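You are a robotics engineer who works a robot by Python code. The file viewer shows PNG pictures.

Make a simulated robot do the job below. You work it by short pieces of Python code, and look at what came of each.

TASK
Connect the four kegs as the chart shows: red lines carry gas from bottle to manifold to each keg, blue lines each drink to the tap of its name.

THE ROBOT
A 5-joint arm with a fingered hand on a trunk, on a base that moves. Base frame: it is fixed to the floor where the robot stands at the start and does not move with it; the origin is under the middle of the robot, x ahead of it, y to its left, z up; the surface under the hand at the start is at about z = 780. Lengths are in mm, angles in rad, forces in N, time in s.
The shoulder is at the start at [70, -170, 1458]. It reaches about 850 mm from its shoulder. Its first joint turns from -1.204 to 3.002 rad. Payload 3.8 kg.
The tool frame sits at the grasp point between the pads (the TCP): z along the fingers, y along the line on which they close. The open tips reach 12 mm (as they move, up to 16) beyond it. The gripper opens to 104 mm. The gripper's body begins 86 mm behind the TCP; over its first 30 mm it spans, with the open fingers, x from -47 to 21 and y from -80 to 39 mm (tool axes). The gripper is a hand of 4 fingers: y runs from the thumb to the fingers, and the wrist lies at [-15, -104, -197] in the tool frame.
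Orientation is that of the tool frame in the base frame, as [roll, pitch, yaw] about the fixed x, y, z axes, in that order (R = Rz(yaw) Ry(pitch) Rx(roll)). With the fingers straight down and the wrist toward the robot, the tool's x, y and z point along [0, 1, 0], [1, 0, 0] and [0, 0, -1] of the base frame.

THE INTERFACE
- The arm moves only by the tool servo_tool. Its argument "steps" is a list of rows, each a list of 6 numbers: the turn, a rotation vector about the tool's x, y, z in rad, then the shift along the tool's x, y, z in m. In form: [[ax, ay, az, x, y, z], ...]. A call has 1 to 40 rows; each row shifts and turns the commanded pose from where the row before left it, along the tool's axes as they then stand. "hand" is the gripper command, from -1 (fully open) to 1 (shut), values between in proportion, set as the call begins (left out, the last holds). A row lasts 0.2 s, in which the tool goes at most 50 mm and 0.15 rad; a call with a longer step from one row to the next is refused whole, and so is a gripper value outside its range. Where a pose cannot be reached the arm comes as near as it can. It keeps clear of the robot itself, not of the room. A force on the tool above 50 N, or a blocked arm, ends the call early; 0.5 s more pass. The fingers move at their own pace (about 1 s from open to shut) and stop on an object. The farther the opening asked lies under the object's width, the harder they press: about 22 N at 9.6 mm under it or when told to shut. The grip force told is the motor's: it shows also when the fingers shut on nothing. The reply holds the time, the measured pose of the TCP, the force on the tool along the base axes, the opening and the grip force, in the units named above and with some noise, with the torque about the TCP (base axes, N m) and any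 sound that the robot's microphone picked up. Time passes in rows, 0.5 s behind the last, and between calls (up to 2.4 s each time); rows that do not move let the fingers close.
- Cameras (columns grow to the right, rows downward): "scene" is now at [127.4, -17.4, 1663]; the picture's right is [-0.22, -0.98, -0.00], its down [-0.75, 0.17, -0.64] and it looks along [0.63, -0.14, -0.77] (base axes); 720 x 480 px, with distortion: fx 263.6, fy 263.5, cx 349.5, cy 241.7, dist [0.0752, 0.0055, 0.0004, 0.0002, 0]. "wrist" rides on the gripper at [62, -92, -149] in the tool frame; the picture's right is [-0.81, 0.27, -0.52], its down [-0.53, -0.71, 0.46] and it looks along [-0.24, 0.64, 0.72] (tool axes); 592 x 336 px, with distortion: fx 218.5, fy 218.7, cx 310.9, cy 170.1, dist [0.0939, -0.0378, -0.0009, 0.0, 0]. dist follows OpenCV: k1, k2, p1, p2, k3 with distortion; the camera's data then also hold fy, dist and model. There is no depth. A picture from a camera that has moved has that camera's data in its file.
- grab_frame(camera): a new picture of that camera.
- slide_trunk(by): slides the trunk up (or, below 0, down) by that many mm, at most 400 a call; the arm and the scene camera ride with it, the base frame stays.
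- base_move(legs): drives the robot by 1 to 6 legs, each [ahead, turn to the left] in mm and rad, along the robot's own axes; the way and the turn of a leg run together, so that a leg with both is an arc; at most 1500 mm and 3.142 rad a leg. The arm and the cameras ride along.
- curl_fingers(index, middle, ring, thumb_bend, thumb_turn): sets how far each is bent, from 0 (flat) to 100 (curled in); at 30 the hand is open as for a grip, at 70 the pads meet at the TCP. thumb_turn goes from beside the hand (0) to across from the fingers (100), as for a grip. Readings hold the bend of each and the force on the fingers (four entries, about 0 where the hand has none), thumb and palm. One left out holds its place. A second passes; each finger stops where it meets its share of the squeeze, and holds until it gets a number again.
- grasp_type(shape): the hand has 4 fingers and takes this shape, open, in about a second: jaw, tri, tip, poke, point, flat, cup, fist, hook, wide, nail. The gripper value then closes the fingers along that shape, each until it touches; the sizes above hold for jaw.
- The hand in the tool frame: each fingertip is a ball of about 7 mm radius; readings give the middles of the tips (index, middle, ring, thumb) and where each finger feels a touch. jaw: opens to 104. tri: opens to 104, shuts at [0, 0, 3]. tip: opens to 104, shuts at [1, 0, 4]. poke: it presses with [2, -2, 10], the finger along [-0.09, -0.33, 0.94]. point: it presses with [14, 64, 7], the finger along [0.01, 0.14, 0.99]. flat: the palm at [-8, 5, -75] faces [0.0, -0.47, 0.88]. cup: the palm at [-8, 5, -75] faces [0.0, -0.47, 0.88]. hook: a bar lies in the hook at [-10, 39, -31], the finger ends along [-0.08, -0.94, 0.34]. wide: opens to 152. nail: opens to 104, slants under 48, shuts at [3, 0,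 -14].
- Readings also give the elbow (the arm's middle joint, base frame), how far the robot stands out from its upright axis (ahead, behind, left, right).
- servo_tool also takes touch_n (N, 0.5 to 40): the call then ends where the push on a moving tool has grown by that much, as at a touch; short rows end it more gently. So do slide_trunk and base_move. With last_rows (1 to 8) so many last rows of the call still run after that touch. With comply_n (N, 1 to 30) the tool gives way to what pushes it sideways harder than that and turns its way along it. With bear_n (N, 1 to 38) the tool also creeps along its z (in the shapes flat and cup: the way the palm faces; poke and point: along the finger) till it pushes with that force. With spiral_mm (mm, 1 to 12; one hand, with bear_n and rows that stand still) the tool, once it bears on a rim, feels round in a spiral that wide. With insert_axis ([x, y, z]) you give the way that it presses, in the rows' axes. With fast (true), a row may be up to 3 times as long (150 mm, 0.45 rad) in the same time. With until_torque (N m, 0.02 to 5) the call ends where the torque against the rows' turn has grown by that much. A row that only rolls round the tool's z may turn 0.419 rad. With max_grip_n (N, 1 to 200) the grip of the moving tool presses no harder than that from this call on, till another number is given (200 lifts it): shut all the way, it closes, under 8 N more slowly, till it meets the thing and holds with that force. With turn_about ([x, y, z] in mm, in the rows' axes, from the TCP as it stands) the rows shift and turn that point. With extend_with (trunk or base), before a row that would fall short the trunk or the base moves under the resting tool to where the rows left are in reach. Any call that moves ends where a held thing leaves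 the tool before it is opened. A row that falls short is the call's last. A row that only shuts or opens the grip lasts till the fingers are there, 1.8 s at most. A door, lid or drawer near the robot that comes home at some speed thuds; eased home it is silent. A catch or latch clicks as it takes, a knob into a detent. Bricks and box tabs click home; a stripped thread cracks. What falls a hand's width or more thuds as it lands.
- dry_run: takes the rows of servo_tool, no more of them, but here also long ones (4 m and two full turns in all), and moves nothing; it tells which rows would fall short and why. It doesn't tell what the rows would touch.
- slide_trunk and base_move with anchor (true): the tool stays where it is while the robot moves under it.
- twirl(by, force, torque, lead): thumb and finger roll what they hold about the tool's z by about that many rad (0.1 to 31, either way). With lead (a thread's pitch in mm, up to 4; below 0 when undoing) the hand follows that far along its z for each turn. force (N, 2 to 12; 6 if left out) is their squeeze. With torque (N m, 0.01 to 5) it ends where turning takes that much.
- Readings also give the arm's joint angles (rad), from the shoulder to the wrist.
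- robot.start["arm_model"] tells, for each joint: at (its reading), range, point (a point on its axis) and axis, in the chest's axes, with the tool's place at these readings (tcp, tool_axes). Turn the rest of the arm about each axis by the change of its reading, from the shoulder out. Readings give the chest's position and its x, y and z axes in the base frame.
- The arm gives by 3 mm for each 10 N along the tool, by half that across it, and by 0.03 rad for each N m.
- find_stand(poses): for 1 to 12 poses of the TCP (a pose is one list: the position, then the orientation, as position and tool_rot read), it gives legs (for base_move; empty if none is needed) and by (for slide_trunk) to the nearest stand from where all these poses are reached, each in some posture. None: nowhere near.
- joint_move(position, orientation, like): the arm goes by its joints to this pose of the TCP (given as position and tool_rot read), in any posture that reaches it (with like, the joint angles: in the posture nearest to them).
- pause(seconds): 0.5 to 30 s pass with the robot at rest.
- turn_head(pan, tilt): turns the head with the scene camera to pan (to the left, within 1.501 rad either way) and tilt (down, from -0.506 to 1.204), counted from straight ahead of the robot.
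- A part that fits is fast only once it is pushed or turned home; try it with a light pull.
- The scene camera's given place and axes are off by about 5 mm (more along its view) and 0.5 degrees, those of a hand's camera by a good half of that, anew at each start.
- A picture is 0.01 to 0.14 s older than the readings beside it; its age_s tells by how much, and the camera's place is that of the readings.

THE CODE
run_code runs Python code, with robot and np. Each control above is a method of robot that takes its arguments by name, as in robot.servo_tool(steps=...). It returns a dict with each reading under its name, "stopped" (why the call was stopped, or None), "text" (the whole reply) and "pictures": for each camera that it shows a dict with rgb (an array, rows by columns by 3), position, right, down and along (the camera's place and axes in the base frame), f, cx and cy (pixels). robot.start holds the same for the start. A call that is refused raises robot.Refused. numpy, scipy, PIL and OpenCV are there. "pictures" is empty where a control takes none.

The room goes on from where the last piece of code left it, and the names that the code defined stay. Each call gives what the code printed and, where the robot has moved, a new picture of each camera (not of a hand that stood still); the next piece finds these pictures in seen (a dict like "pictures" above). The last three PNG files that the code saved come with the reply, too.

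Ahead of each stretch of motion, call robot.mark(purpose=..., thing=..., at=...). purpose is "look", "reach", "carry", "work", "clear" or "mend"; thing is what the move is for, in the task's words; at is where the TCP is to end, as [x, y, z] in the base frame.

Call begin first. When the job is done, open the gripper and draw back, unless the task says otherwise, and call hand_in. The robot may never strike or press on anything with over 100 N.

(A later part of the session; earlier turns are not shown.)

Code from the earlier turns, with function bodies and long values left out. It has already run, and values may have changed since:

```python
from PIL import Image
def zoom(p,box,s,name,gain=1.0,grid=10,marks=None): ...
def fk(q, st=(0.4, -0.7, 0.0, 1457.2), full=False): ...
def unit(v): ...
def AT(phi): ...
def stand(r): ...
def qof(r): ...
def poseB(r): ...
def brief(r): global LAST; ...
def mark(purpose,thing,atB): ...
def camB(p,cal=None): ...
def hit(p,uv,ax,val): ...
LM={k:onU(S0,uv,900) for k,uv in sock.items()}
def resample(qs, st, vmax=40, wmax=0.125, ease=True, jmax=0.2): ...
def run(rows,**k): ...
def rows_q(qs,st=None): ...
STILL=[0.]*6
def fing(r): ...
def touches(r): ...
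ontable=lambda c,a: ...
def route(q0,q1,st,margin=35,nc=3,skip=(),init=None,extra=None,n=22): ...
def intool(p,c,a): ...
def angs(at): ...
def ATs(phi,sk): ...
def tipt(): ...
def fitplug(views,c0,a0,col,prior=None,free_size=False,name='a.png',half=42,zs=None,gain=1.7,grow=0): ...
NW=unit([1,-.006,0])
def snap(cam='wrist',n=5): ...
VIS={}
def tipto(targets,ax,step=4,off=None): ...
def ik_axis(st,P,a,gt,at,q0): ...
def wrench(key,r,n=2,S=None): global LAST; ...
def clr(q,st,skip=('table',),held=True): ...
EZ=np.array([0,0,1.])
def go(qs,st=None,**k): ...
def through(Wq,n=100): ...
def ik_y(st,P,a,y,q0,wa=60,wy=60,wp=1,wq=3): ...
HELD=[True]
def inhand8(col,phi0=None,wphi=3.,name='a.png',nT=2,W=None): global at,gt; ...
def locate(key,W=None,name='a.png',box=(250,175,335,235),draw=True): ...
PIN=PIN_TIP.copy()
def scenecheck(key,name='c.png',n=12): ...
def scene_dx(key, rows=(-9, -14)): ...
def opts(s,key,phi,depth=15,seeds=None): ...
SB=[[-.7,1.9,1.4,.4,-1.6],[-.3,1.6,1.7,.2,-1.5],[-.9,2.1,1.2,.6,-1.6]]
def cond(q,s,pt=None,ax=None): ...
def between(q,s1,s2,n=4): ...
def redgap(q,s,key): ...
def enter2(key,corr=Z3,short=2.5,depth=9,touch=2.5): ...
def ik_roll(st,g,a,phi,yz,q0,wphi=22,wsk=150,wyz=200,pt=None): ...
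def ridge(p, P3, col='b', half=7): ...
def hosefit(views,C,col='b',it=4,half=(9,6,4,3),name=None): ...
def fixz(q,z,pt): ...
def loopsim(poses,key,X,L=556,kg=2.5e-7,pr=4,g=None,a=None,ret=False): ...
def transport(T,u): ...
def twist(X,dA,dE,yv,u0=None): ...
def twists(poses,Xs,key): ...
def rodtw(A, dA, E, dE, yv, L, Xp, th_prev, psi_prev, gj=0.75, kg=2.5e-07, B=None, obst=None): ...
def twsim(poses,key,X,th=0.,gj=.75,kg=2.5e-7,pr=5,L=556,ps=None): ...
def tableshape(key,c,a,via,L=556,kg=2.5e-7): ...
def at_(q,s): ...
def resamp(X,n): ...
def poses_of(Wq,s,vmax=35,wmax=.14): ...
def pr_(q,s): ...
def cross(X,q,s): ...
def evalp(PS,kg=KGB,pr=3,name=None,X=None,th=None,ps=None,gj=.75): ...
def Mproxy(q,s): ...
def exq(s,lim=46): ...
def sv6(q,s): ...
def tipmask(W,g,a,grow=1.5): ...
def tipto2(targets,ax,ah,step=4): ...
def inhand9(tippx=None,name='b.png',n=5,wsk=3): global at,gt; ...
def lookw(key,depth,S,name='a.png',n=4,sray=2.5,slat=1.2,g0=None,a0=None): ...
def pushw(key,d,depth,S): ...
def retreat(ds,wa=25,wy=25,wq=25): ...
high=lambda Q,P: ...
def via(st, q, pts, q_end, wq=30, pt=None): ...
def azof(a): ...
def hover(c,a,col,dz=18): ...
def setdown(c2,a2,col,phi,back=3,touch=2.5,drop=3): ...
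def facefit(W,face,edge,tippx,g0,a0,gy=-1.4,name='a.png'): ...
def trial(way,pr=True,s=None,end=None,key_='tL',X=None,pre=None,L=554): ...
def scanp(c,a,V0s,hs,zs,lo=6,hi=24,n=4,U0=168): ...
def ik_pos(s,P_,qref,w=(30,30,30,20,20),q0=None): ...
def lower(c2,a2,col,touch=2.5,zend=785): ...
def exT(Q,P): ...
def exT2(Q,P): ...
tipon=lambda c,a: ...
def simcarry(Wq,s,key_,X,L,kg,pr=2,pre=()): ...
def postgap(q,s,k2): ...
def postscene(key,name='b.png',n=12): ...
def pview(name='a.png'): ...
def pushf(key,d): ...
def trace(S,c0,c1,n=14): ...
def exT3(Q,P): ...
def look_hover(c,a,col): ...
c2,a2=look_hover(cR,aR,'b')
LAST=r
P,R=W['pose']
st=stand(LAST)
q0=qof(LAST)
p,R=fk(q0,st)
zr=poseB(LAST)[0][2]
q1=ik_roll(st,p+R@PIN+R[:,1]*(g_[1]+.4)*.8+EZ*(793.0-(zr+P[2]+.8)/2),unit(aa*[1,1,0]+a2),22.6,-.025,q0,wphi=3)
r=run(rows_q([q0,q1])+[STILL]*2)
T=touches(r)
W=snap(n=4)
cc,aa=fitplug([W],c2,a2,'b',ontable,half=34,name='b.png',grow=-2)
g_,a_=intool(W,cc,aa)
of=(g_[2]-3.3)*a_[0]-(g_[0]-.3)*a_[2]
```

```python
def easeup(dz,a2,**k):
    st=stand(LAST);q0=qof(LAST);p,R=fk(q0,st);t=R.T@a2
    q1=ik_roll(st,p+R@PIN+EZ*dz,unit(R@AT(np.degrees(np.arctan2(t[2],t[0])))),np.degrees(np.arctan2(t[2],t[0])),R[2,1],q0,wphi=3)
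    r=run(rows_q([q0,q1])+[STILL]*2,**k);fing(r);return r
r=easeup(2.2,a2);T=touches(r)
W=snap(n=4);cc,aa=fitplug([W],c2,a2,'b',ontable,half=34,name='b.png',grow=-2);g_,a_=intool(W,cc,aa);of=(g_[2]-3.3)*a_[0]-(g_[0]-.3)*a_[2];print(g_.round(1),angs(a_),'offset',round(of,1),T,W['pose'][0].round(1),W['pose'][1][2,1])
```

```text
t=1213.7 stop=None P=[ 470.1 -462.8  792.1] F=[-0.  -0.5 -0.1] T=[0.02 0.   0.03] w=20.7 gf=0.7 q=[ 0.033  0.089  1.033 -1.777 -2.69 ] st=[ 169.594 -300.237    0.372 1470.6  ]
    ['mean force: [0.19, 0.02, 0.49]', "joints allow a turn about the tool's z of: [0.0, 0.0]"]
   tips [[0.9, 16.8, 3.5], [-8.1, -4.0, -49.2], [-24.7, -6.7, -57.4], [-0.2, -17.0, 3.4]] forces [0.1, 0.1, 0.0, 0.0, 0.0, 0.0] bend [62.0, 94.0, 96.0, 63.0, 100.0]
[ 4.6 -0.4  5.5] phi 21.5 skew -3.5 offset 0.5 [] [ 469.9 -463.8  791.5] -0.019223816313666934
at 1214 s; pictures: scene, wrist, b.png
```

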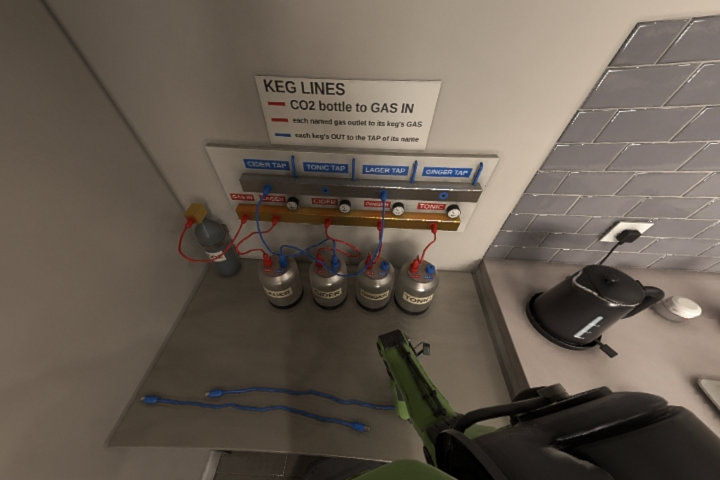

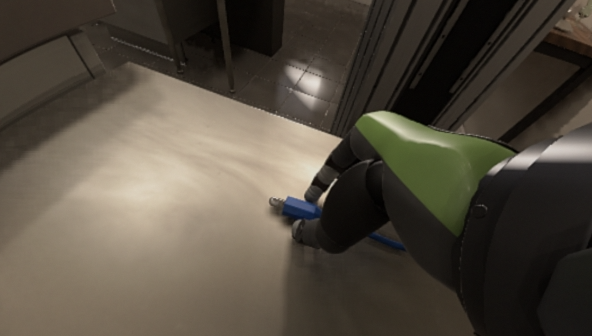

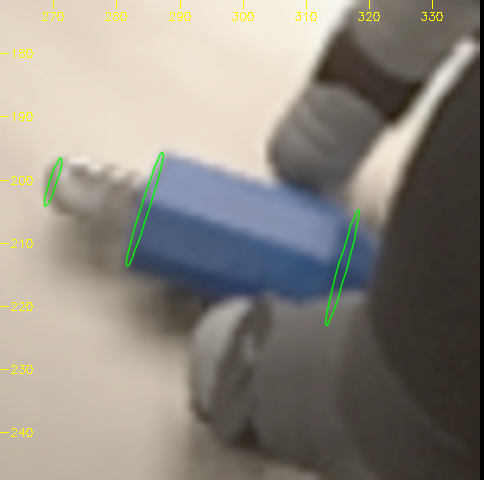

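```python
mark('reach','a blue line for TONIC',poseB(LAST)[0])
r=run([STILL]*5,hand=1);fing(r);HELD[0]=True
gt,at=g_.copy(),a_.copy();inhand8('b',21.5,2,nT=0)
```

```text
t=1215.2 stop=None P=[ 470.2 -462.7  792.2] F=[-0.3 -0.2  0.1] T=[0.02 0.04 0.  ] w=12.3 gf=22.4 q=[ 0.033  0.089  1.033 -1.777 -2.69 ] st=[ 169.929 -300.497    0.372 1471.9  ]
    ['mean force: [0.02, -0.05, 0.51]', 'touch: [[1.5, 8.6, 2.9], -, -, [-0.7, -6.7, 2.0]]', "joints allow a turn about the tool's z of: [0.0, 0.0]"]
   tips [[2.6, 11.5, 2.5], [-8.5, -4.5, -54.4], [-24.8, -7.1, -61.9], [-1.1, -12.2, 2.1]] forces [20.7, 0.1, 0.0, 0.1, 20.7, 0.0] bend [67.0, 98.0, 99.0, 66.0, 100.0]
   in hand [5.2 0.6 5.9] phi 23.6 skew 7.2 offset 0.5 ym 0.6 cost 26.3 tip px [272.  195.3] 20.7 [2.6, 11.5, 2.5] [-1.1, -12.2, 2.1]
at 1216 s; pictures: scene, wrist, a.png
```

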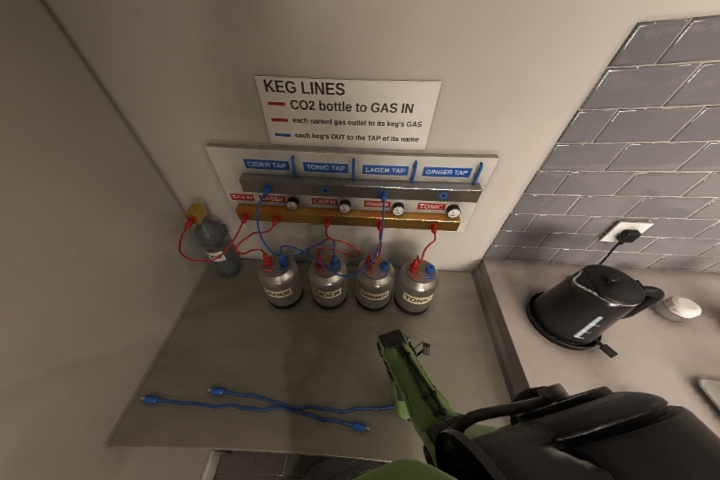

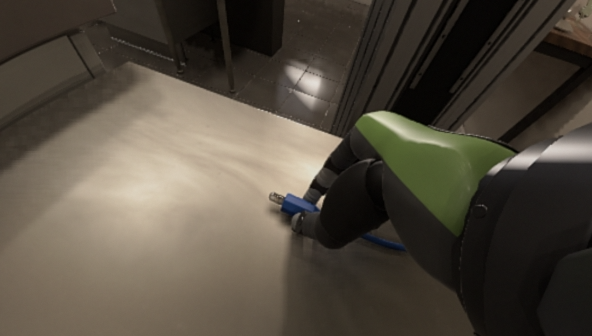

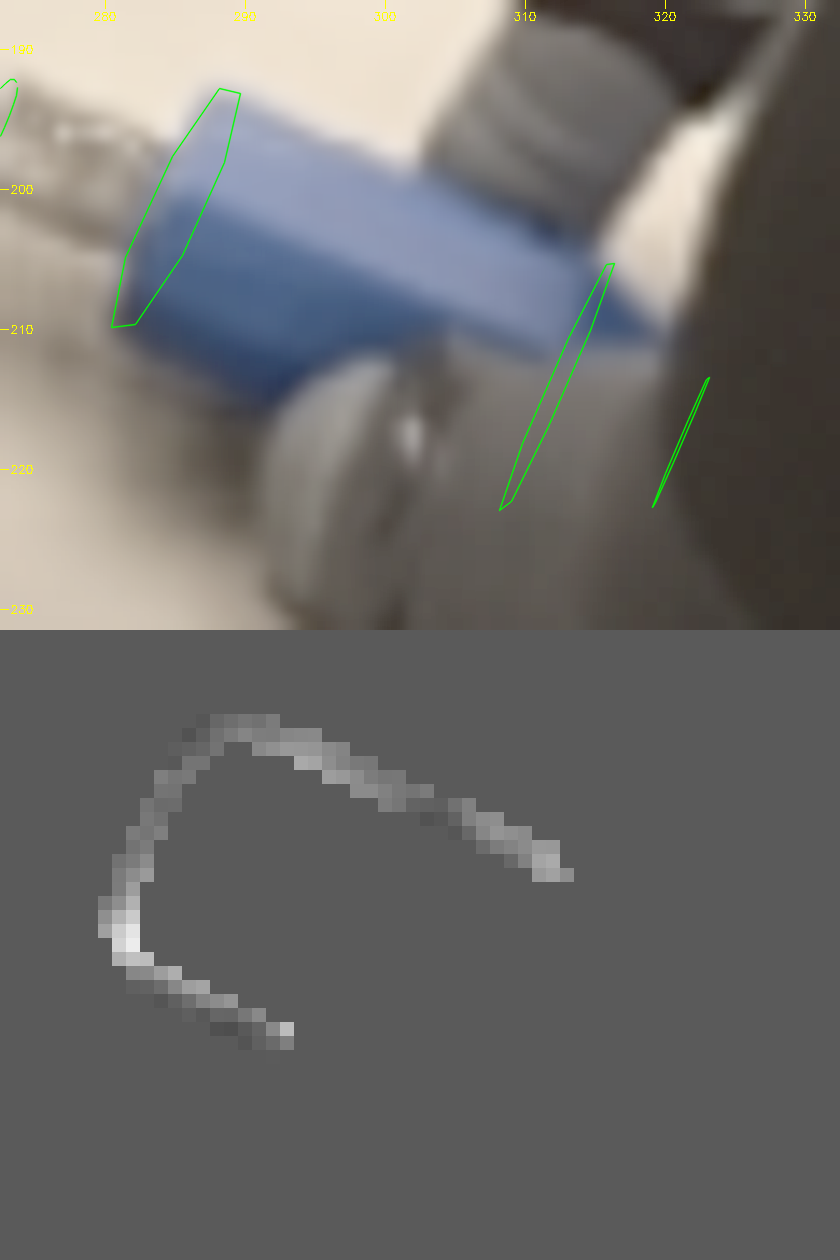

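```python
S=snap('scene',10);Image.fromarray(zoom(S,(190,370,410,445),6,None,1.6,20)).save('a.png')
print([hit(S,np.array(uv,float),2,784).round().tolist() for uv in ((216,391),(250,397),(280,404),(310,409),(340,411),(370,409),(390,407),(360,427),(320,418))])
```

```text
[[480.0, 125.0, 784.0], [469.0, 21.0, 784.0], [456.0, -70.0, 784.0], [448.0, -158.0, 784.0], [448.0, -244.0, 784.0], [459.0, -329.0, 784.0], [468.0, -387.0, 784.0], [417.0, -302.0, 784.0], [429.0, -190.0, 784.0]]
at 1216 s; pictures: a.png
```

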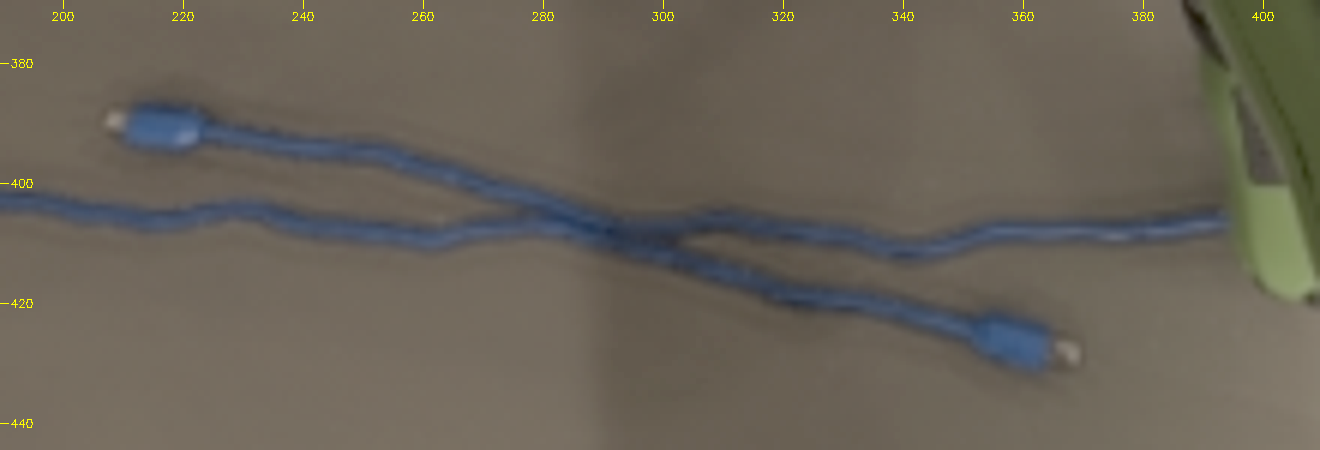

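```python
gt,at=np.array([5.,0,5.8]),ATs(22,2)
st=stand(LAST);q0=qof(LAST);p,R=fk(q0,st);sT=(st[0],st[1],.87,st[3])
qT=opts(sT,'tT',22,depth=-16,seeds=SB)[0];print(qT.round(2),[(q.round(2),clr(q,sT)[:2],round(cond(q,sT))) for q in opts(sT,'tT',22,seeds=SB)])
qu=ik_y(st,p+R@gt+[4,2,14],R@at,R[:,1],q0,wa=80,wy=80,wq=3);qL=np.array([-.5,.38,1.98,-.38,-2.45])
A1=[q0,qu,[-.02,.09,1.36,-1.7,-2.63],[-.13,.11,1.64,-1.38,-2.56],[-.3,.21,1.86,-.86,-2.5],qL]
qs=resample(through(A1),st,vmax=34,wmax=.12,jmax=.16);print(len(qs),[fk(q,st)[0].round().tolist() for q in qs[::3]],min(clr(q,st)[:2] for q in qs),min(clr(qL,s)[:2] for q,s in between(qL,st,sT,10)))
B=route(qL,qT,sT,margin=42,nc=4,extra=exT3,init=[[-.6,.7,2.05,-.1,-2.35],[-.65,1.1,2.05,.1,-2.15],[-.65,1.4,1.95,.15,-1.95],[-.72,1.75,1.8,.1,-1.7]],n=26)
mark('carry','the blue TONIC line to the TONIC tap',fk(qT,sT)[0])
r=go(qs);fing(r)
brief(robot.base_move(legs=[[0,float(.86-stand(LAST)[2])]]));fing(LAST);st=stand(LAST)
brief(robot.turn_head(pan=-.7,tilt=.8))
inhand8('b',22,4,nT=0,name='b.png')
```

```text
[-0.76  1.92  1.69  0.06 -1.5 ] [(array([-0.85,  2.06,  1.56,  0.15, -1.4 ]), (13, 'tapbar'), 66)]
19 [[469.0, -462.0, 792.0], [525.0, -439.0, 821.0], [588.0, -415.0, 848.0], [636.0, -402.0, 885.0], [675.0, -402.0, 938.0], [688.0, -407.0, 1003.0], [676.0, -411.0, 1046.0]] (71, 'self') (76, 'x3')
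t=1219.9 stop=None P=[ 677.2 -409.9 1046.7] F=[ 0.7 -0.7 -0.8] T=[-0.04  0.01  0.02] w=11.8 gf=22.1 q=[-0.499  0.382  1.981 -0.38  -2.449] st=[ 170.066 -300.782    0.372 1471.9  ]
    ['touch: [[1.4, 8.9, 3.2], -, -, [-0.1, -6.5, 2.3]]', "joints allow a turn about the tool's z of: [0.0, 0.0]"]
   tips [[1.5, 13.0, 3.8], [-7.8, -2.6, -57.8], [-25.2, -3.9, -66.3], [0.3, -11.6, 1.9]] forces [19.9, 0.0, 0.1, 0.0, 19.4, 0.0] bend [66.0, 100.0, 100.0, 66.0, 100.0]
t=1221.9 stop=None P=[ 669.8 -161.4 1045.3] F=[ 0.4  0.5 -0.1] T=[-0.02 -0.02  0.  ] w=12.3 gf=21.6 q=[-0.497  0.379  1.979 -0.38  -2.452] st=[ 170.092 -300.98     0.858 1471.9  ]
    ['touch: [[0.8, 9.0, 2.9], -, -, [2.7, -6.8, 2.1]]']
   tips [[1.3, 12.3, 3.3], [-8.2, -3.2, -59.6], [-25.2, -3.9, -66.3], [4.4, -10.5, 1.9]] forces [20.3, 0.1, 0.1, 0.0, 20.2, 0.0] bend [66.0, 100.0, 100.0, 66.0, 100.0]
t=1223.2 stop=None P=[ 669.8 -161.5 1045.3] F=[-0.1 -0.2 -0.5] T=[-0.    0.01  0.01] w=12.6 gf=22.2 q=[-0.497  0.379  1.979 -0.38  -2.452] st=[ 170.14  -300.571    0.858 1471.9  ]
    ['touch: [[0.7, 8.4, 3.2], -, -, [0.5, -7.5, 1.9]]']
   in hand [2.6 0.7 9.1] phi 25.2 skew -4.0 offset 4.2 ym 0.6 cost 12.7 tip px [270.7 203.1] 20.4 [1.3, 12.3, 3.3] [-0.5, -11.7, 2.4]
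at 1224 s; pictures: scene, wrist, b.png
```

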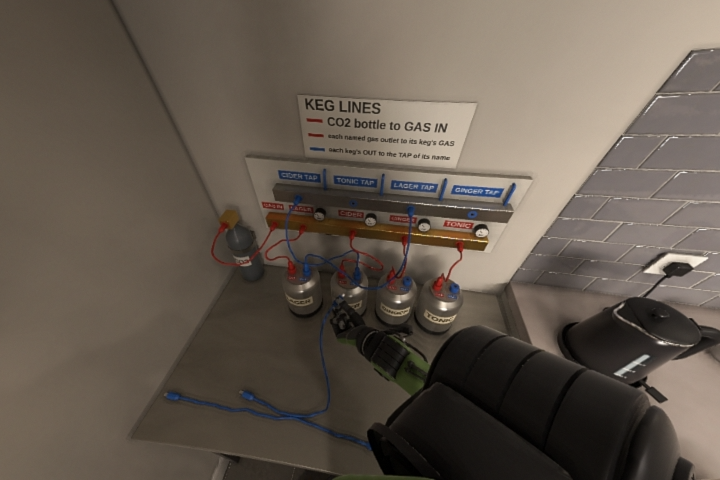

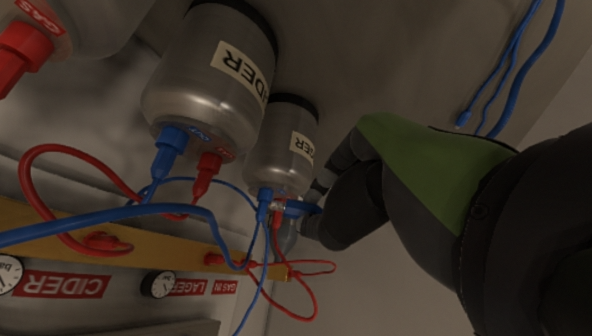

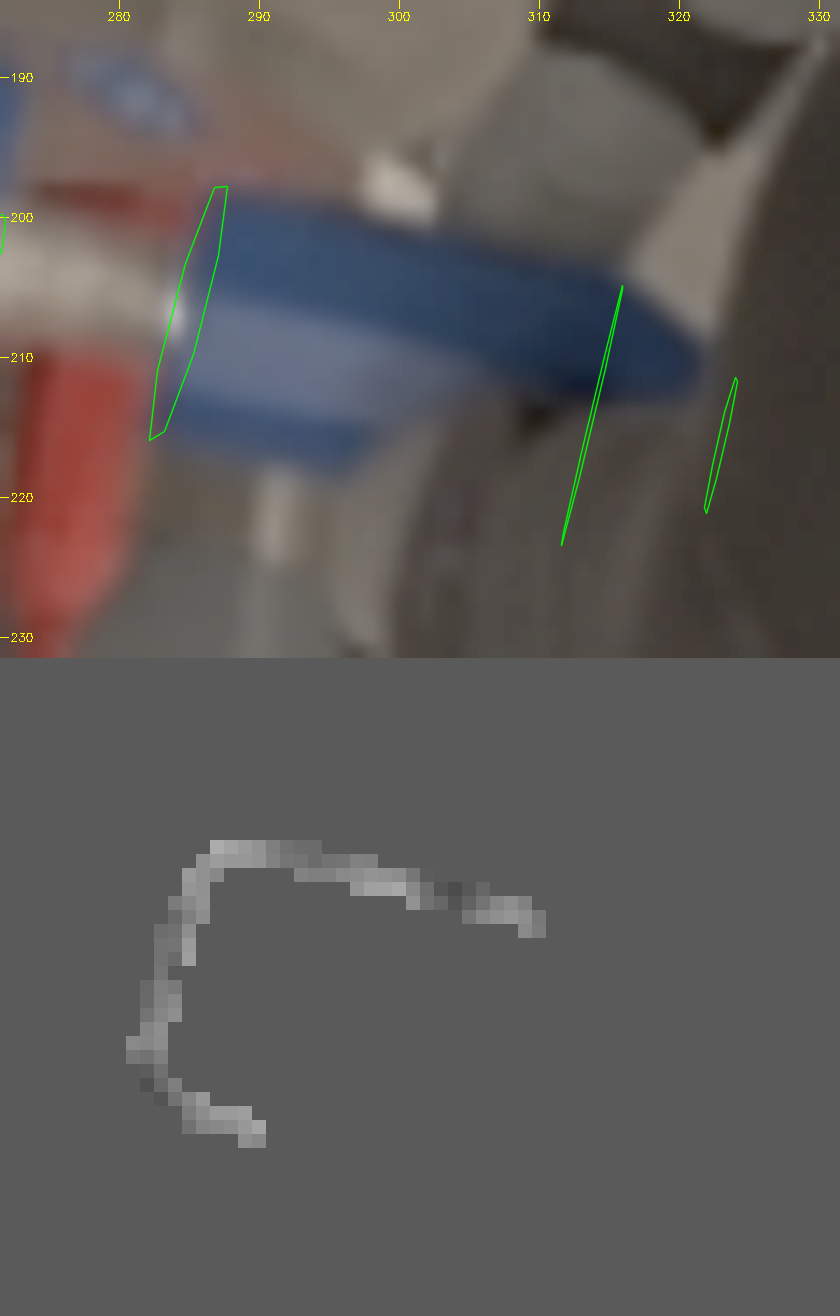

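```python
gt,at=np.array([3.4,-.3,7.2]),ATs(24,-3);key='tT'
st=stand(LAST);sT=tuple(st);qT=ik_axis(st,LM[key]-NW*(27+16),NW,gt,at,qT)[0]
qs=resample(through([qof(LAST)]+list(B[8:-12:6])+[qT]),st,vmax=36,wmax=.12,jmax=.15);um=max((fk(q,st)[0]+fk(q,st)[1]@tipt())[0] for q in qs);mc=min(clr(q,st)[:2] for q in qs);print(len(qs),um,mc,qT.round(2))
assert um<908 and mc[0]>30
r=go(qs);fing(r)
inhand8('b',24,4,nT=0,name='b.png');locate(key,box=(235,170,335,235))
```

```text
15 902.9356792421845 (48, 'x3') [-0.77  1.95  1.7   0.06 -1.41]
t=1227.7 stop=None P=[ 871.7 -171.6 1201.5] F=[-0.  -0.7 -0.1] T=[ 0.01 -0.02  0.02] w=12.7 gf=21.3 q=[-0.771  1.95   1.703  0.056 -1.41 ] st=[ 170.252 -300.657    0.858 1472.1  ]
    ['touch: [[1.0, 8.8, 3.4], -, -, [2.9, -7.5, 3.1]]', "joints allow a turn about the tool's z of: [0.0, -0.175]"]
   tips [[2.9, 12.1, 3.0], [-8.2, -3.2, -59.6], [-25.2, -3.9, -66.3], [2.4, -11.7, 1.7]] forces [20.5, 0.1, 0.1, 0.1, 20.4, 0.0] bend [67.0, 100.0, 100.0, 66.0, 100.0]
   in hand [5.1 0.7 8.1] phi 21.7 skew 0.9 offset 2.7 ym 0.7 cost 16.2 tip px [269.6 198.2] 20.5 [2.9, 12.1, 3.0] [2.4, -11.7, 1.7]
   local [-1.3  1.1  0.9] {'tT': ([1.1, 2.0], np.float64(0.84))}
   tip-sock [-12.8  -3.1  -3.5] along -0.3 across -4.7 axis [ 0.997 -0.058 -0.059] ray [ 0.25  0.75 -0.61] local [-1.3  1.1  0.9]
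at 1228 s; pictures: scene, wrist, b.png, a.png
```

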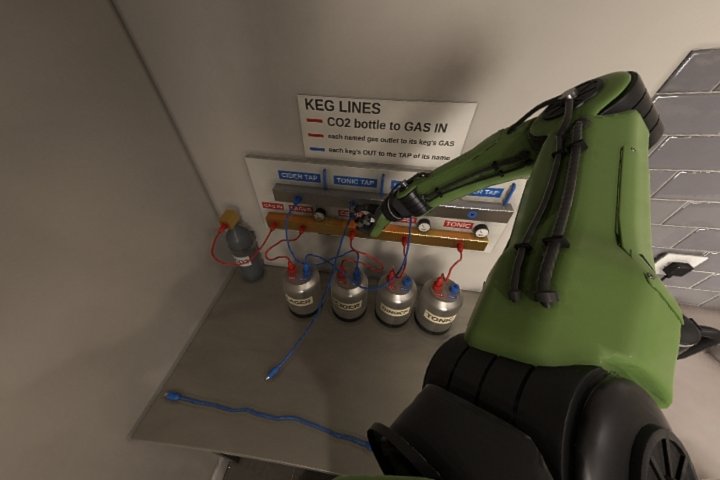

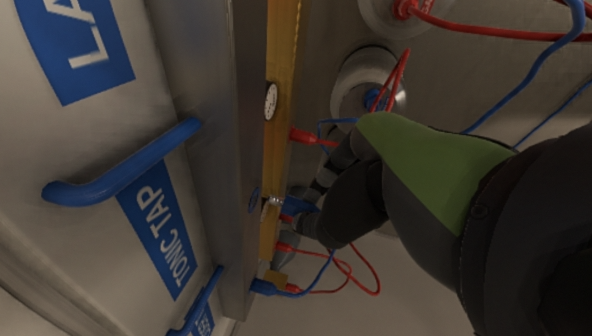

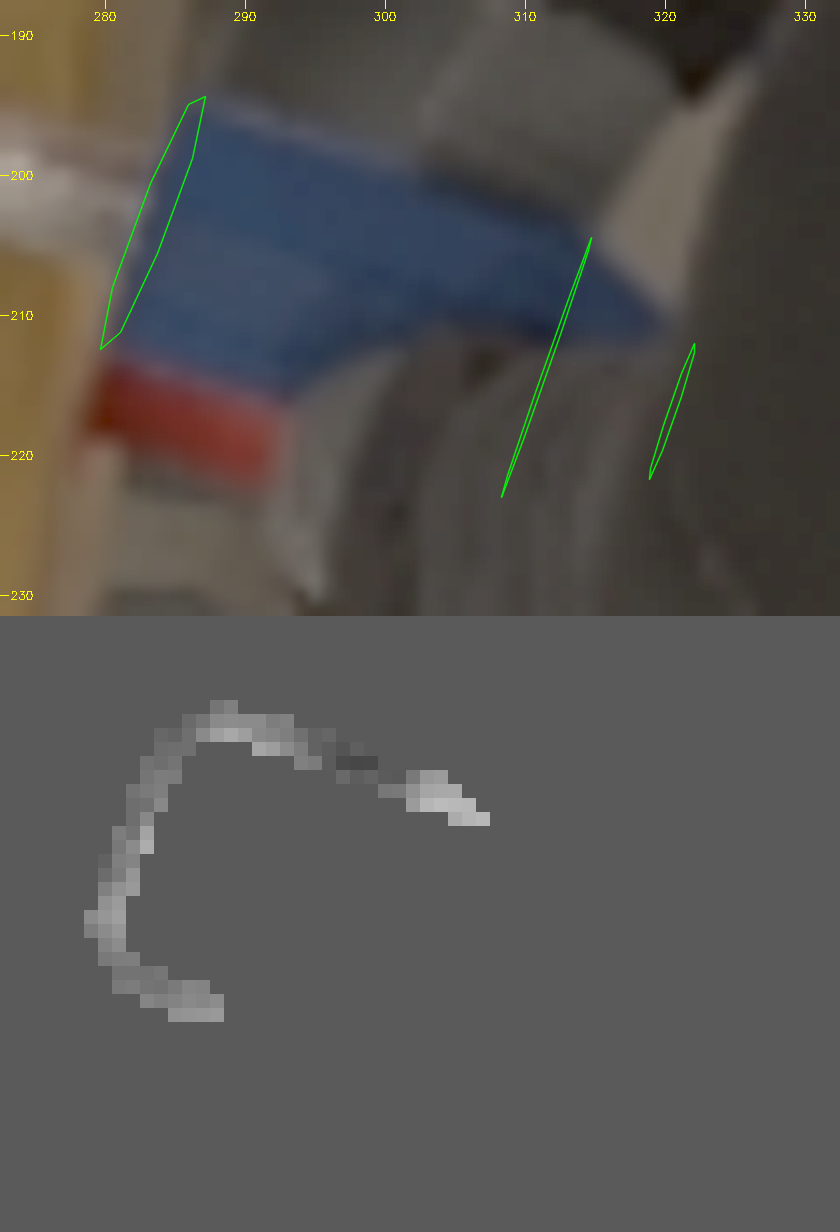

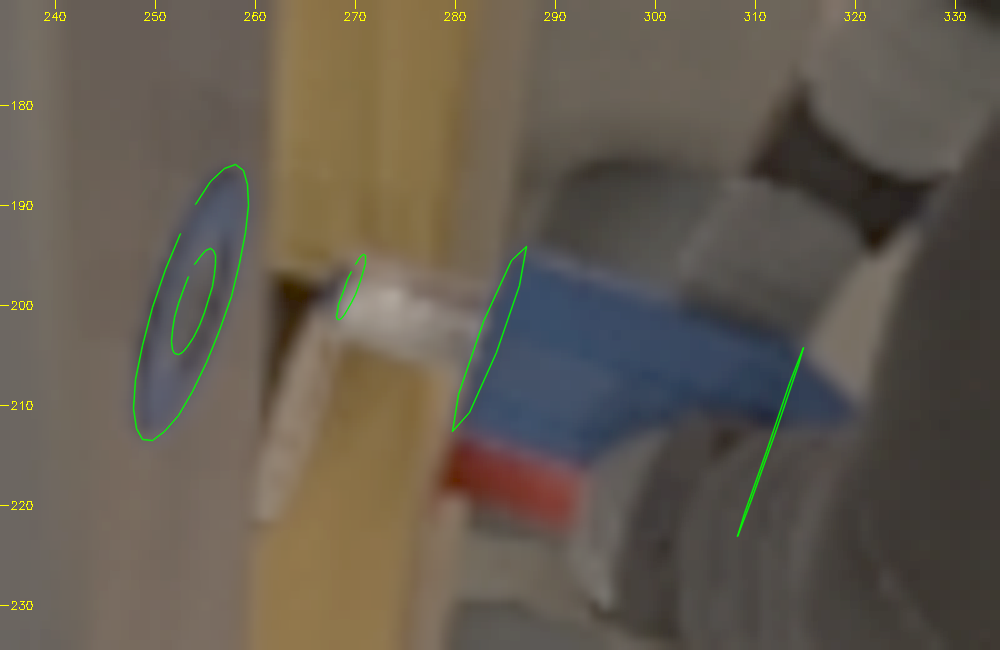

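```python
def debias(d=2.3):
    global gt
    W=VIS['W'];P,R=W['pose'];gt=gt-R.T@unit(P+R@gt-camB(W)[0])*d
debias();at=ATs(20.5,0.);locate(key,draw=False)
ax=NW;qs=tipto([LM[key]-ax*3.8],ax,5);mark('work','the blue TONIC plug into the TONIC tap',fk(qs[-1],stand(LAST))[0]+ax*15)
r=run(rows_q(qs));inhand8('b',20.5,3,name='b.png',nT=0);debias();locate(key);scenecheck(key);scene_dx(key)
```

```text
local [-1.3  1.1  0.9] {'tT': ([1.1, 2.0], np.float64(0.84))}
   tip-sock [-13.   -5.4  -1.5] along -3.3 across -4.6 axis [ 0.996 -0.076 -0.041] ray [ 0.25  0.75 -0.61] local [-1.3  1.1  0.9]
t=1229.5 stop=None P=[ 879.2 -169.5 1203.8] F=[1.1 0.4 0.3] T=[-0.03 -0.03  0.01] w=12.5 gf=22.0 q=[-0.808  2.014  1.639  0.119 -1.45 ] st=[ 170.326 -300.446    0.858 1472.1  ]
    ['touch: [[1.1, 8.3, 2.7], -, -, [1.6, -7.1, 3.1]]', "joints allow a turn about the tool's z of: [0.0, -0.349]"]
   in hand [5.7 0.5 7.5] phi 19.1 skew 0.7 offset 2.2 ym 0.7 cost 39.5 tip px [269.3 197.2] 20.4 [0.0, 12.3, 3.8] [2.4, -11.7, 1.7]
   local [0. 0. 0.] {}
   tip-sock [-3.6 -0.4  0.7] along -0.8 across 0.2 axis [ 0.999 -0.032 -0.011] ray [ 0.18  0.71 -0.68] local [0. 0. 0.]
   ring shift [-0.03 -0.12]
   row 211 luma 349.96 chroma 350.76 model 350.71 [38, 23, 20, 23, 26, 34, 21, 22, 23, 16, 19, 40, 52, 60, 65, 69]
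   px per mm along rd [-0.246  0.162] along ray [-0.233  0.123]
at 1234 s; pictures: scene, wrist, b.png, a.png, c.png
```

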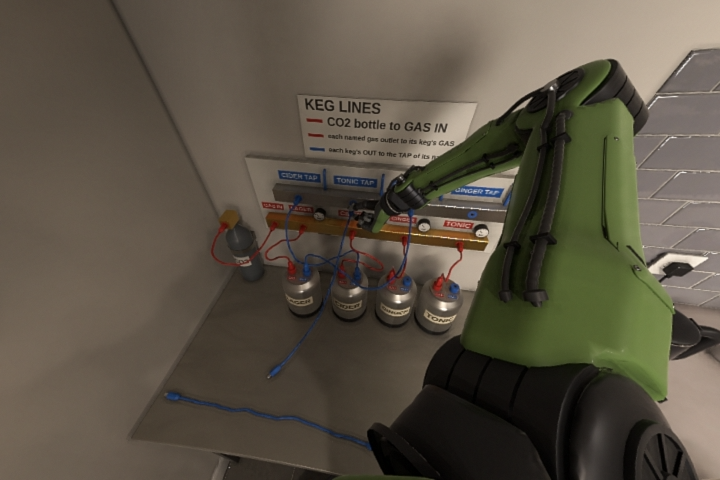

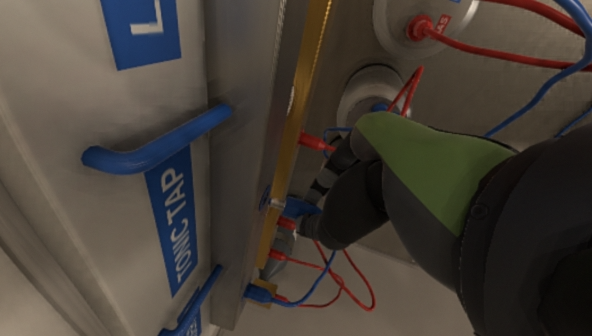

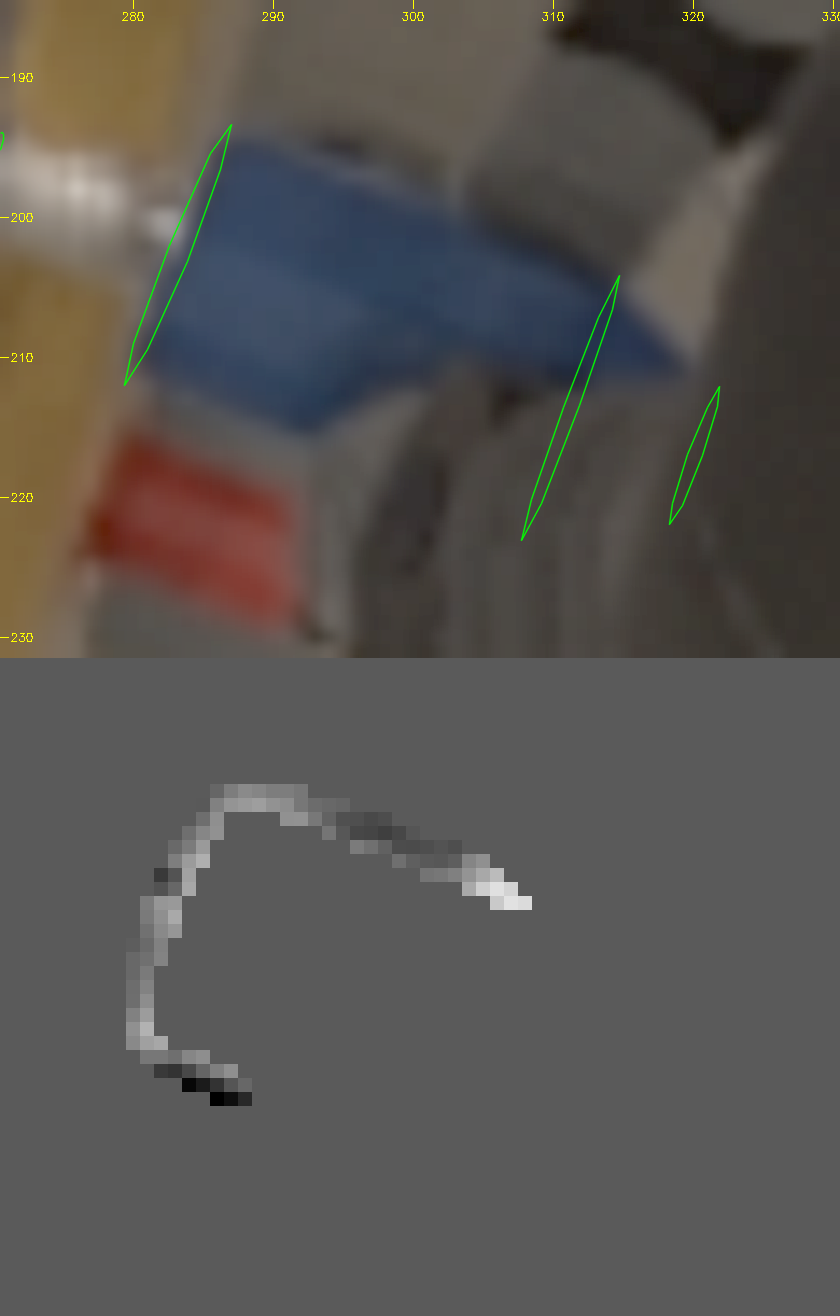

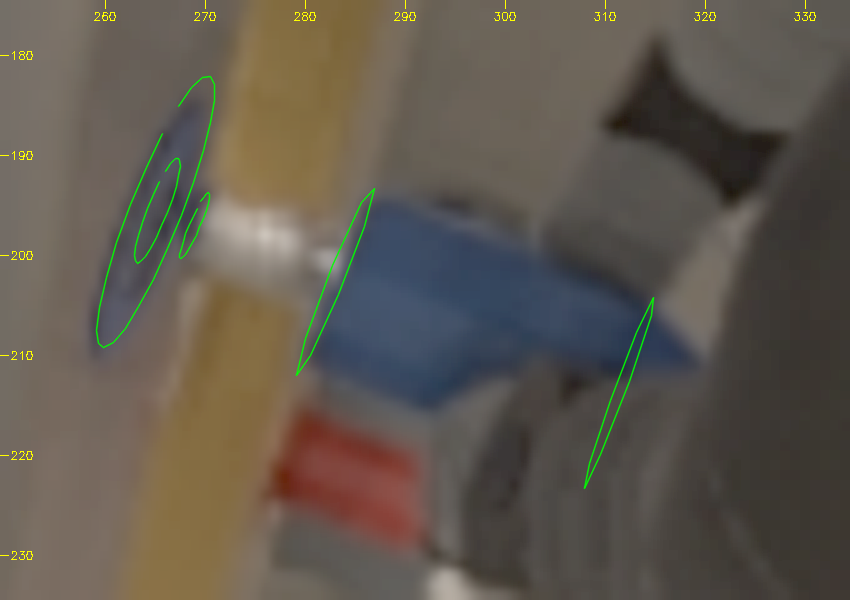

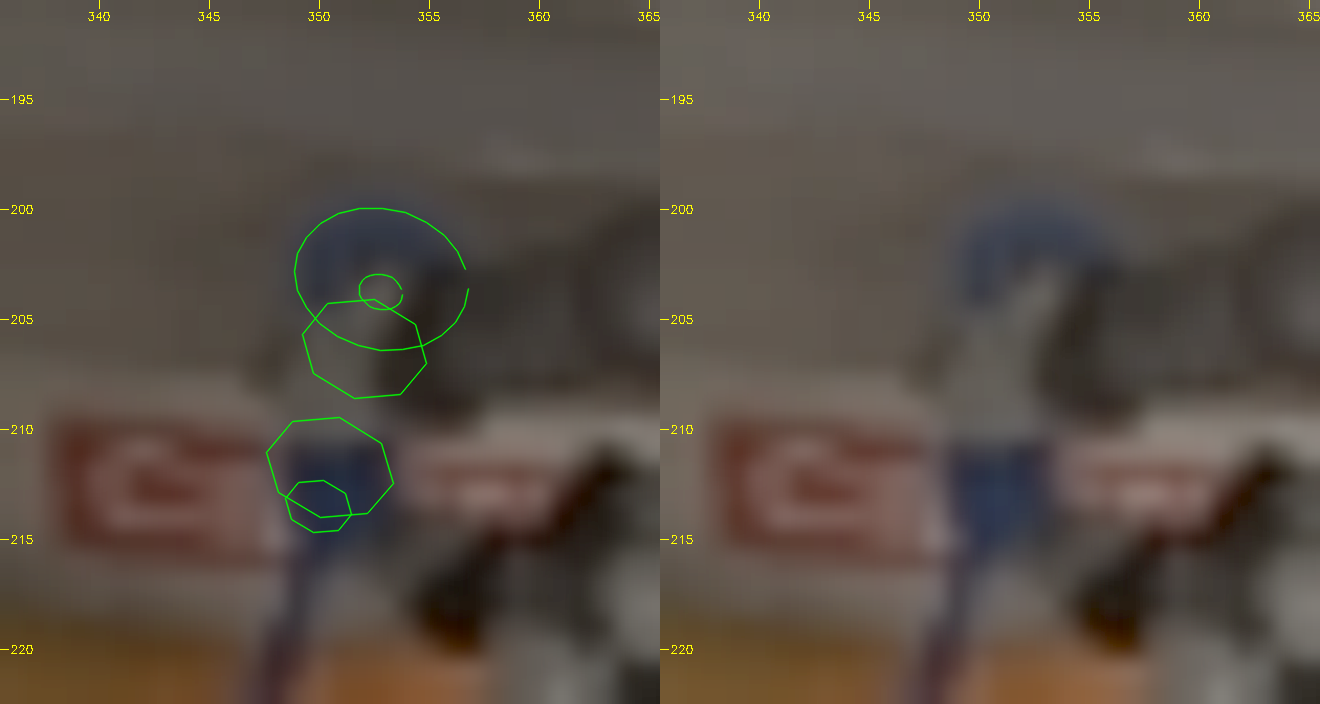

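```python
at=ATs(18,.8);locate(key,draw=False)
r=enter2(key,corr=VIS['rd']*.5+VIS['lat']*.7,short=2.5)
S_=LM[key]+VIS['lat']*1.3+NW*.5;VIS['S']=S_
F,M,h=wrench(key,r,1,S=S_);print(F.round(1),M.round());pview()
```

```text
local [0. 0. 0.] {}
   tip-sock [-3.6 -0.9  0.8] along -1.2 across -0.1 axis [ 0.999 -0.051 -0.008] ray [ 0.18  0.71 -0.68] local [0. 0. 0.]
t=1239.0 stop=stopped in row 9: the force on the tool changed by as much as was asked; the commanded pose now lies on the row's line, as far along as the tool got P=[ 887.  -168.6 1201.4] F=[-0.4  0.5 -1. ] T=[ 0.01 -0.01  0.01] w=12.7 gf=22.0 q=[-0.841  2.061  1.583  0.175 -1.464] st=[ 170.974 -301.573    0.858 1472.8  ]
    ['touch: [[0.2, 8.6, 2.6], -, -, [0.7, -6.4, 1.9]]', "joints allow a turn about the tool's z of: [0.0, 0.0]", "stopped in row 9: the force on the tool changed by as much as was asked; the commanded pose now lies on the row's line, as far along as the tool got"]
   depth 4.1
[-0.   0.5 -1.1] [ 29. -46.   3.]
at 1240 s; pictures: scene, wrist, a.png
```

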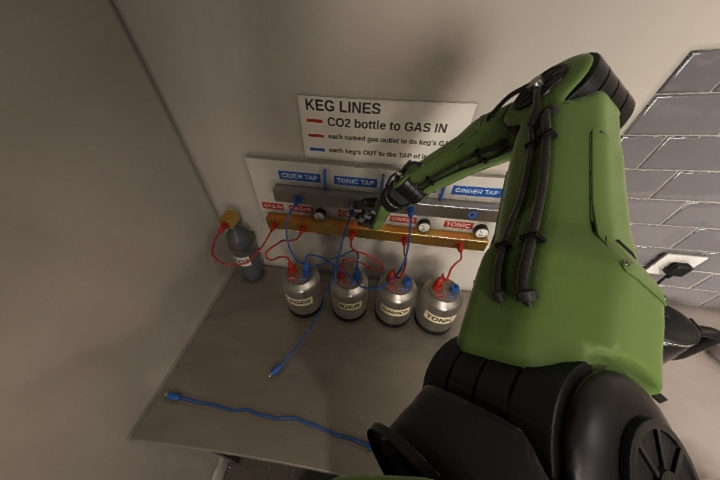

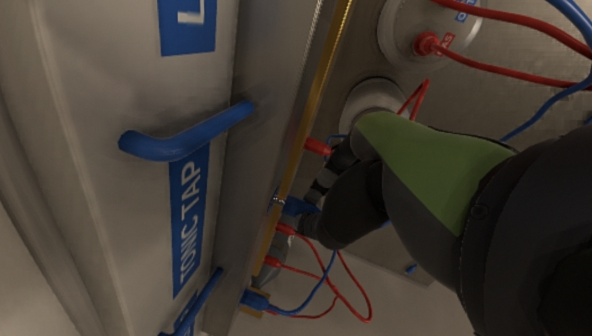

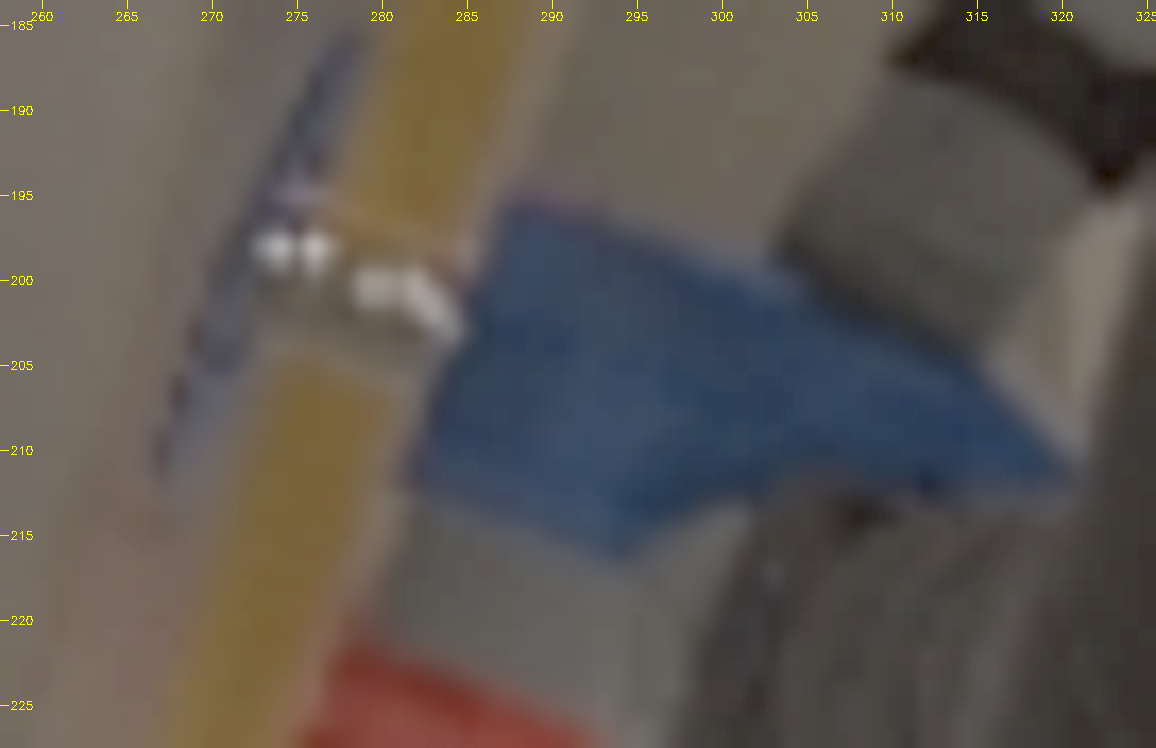

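```python
gt,at=np.array([5.,-.5,5.5]),ATs(16,0)
F,M,sn=pushw(key,[4.5,-.4,.3],5,S_);pview('c.png')
```

```text
cmd [ 4.5 -0.4  0.3] F [-5.   0.4 -2.2] M [ 14. -61.  11.] [] [0.0, 12.3, 3.8] [0.1, -11.5, 2.8] [21.1, 0.0, 0.0, 0.0, 19.6, 0.0] None
   in hand [3.7 1.3 8.2] phi 8.7 skew -4.7 tip-sock [ 3.6 -0.8 -0.1] lean [ 0.   2.6 -3.1] along 4.1 across -0.2 cost 23.6
at 1241 s; pictures: scene, wrist, b.png, a.png, c.png
```

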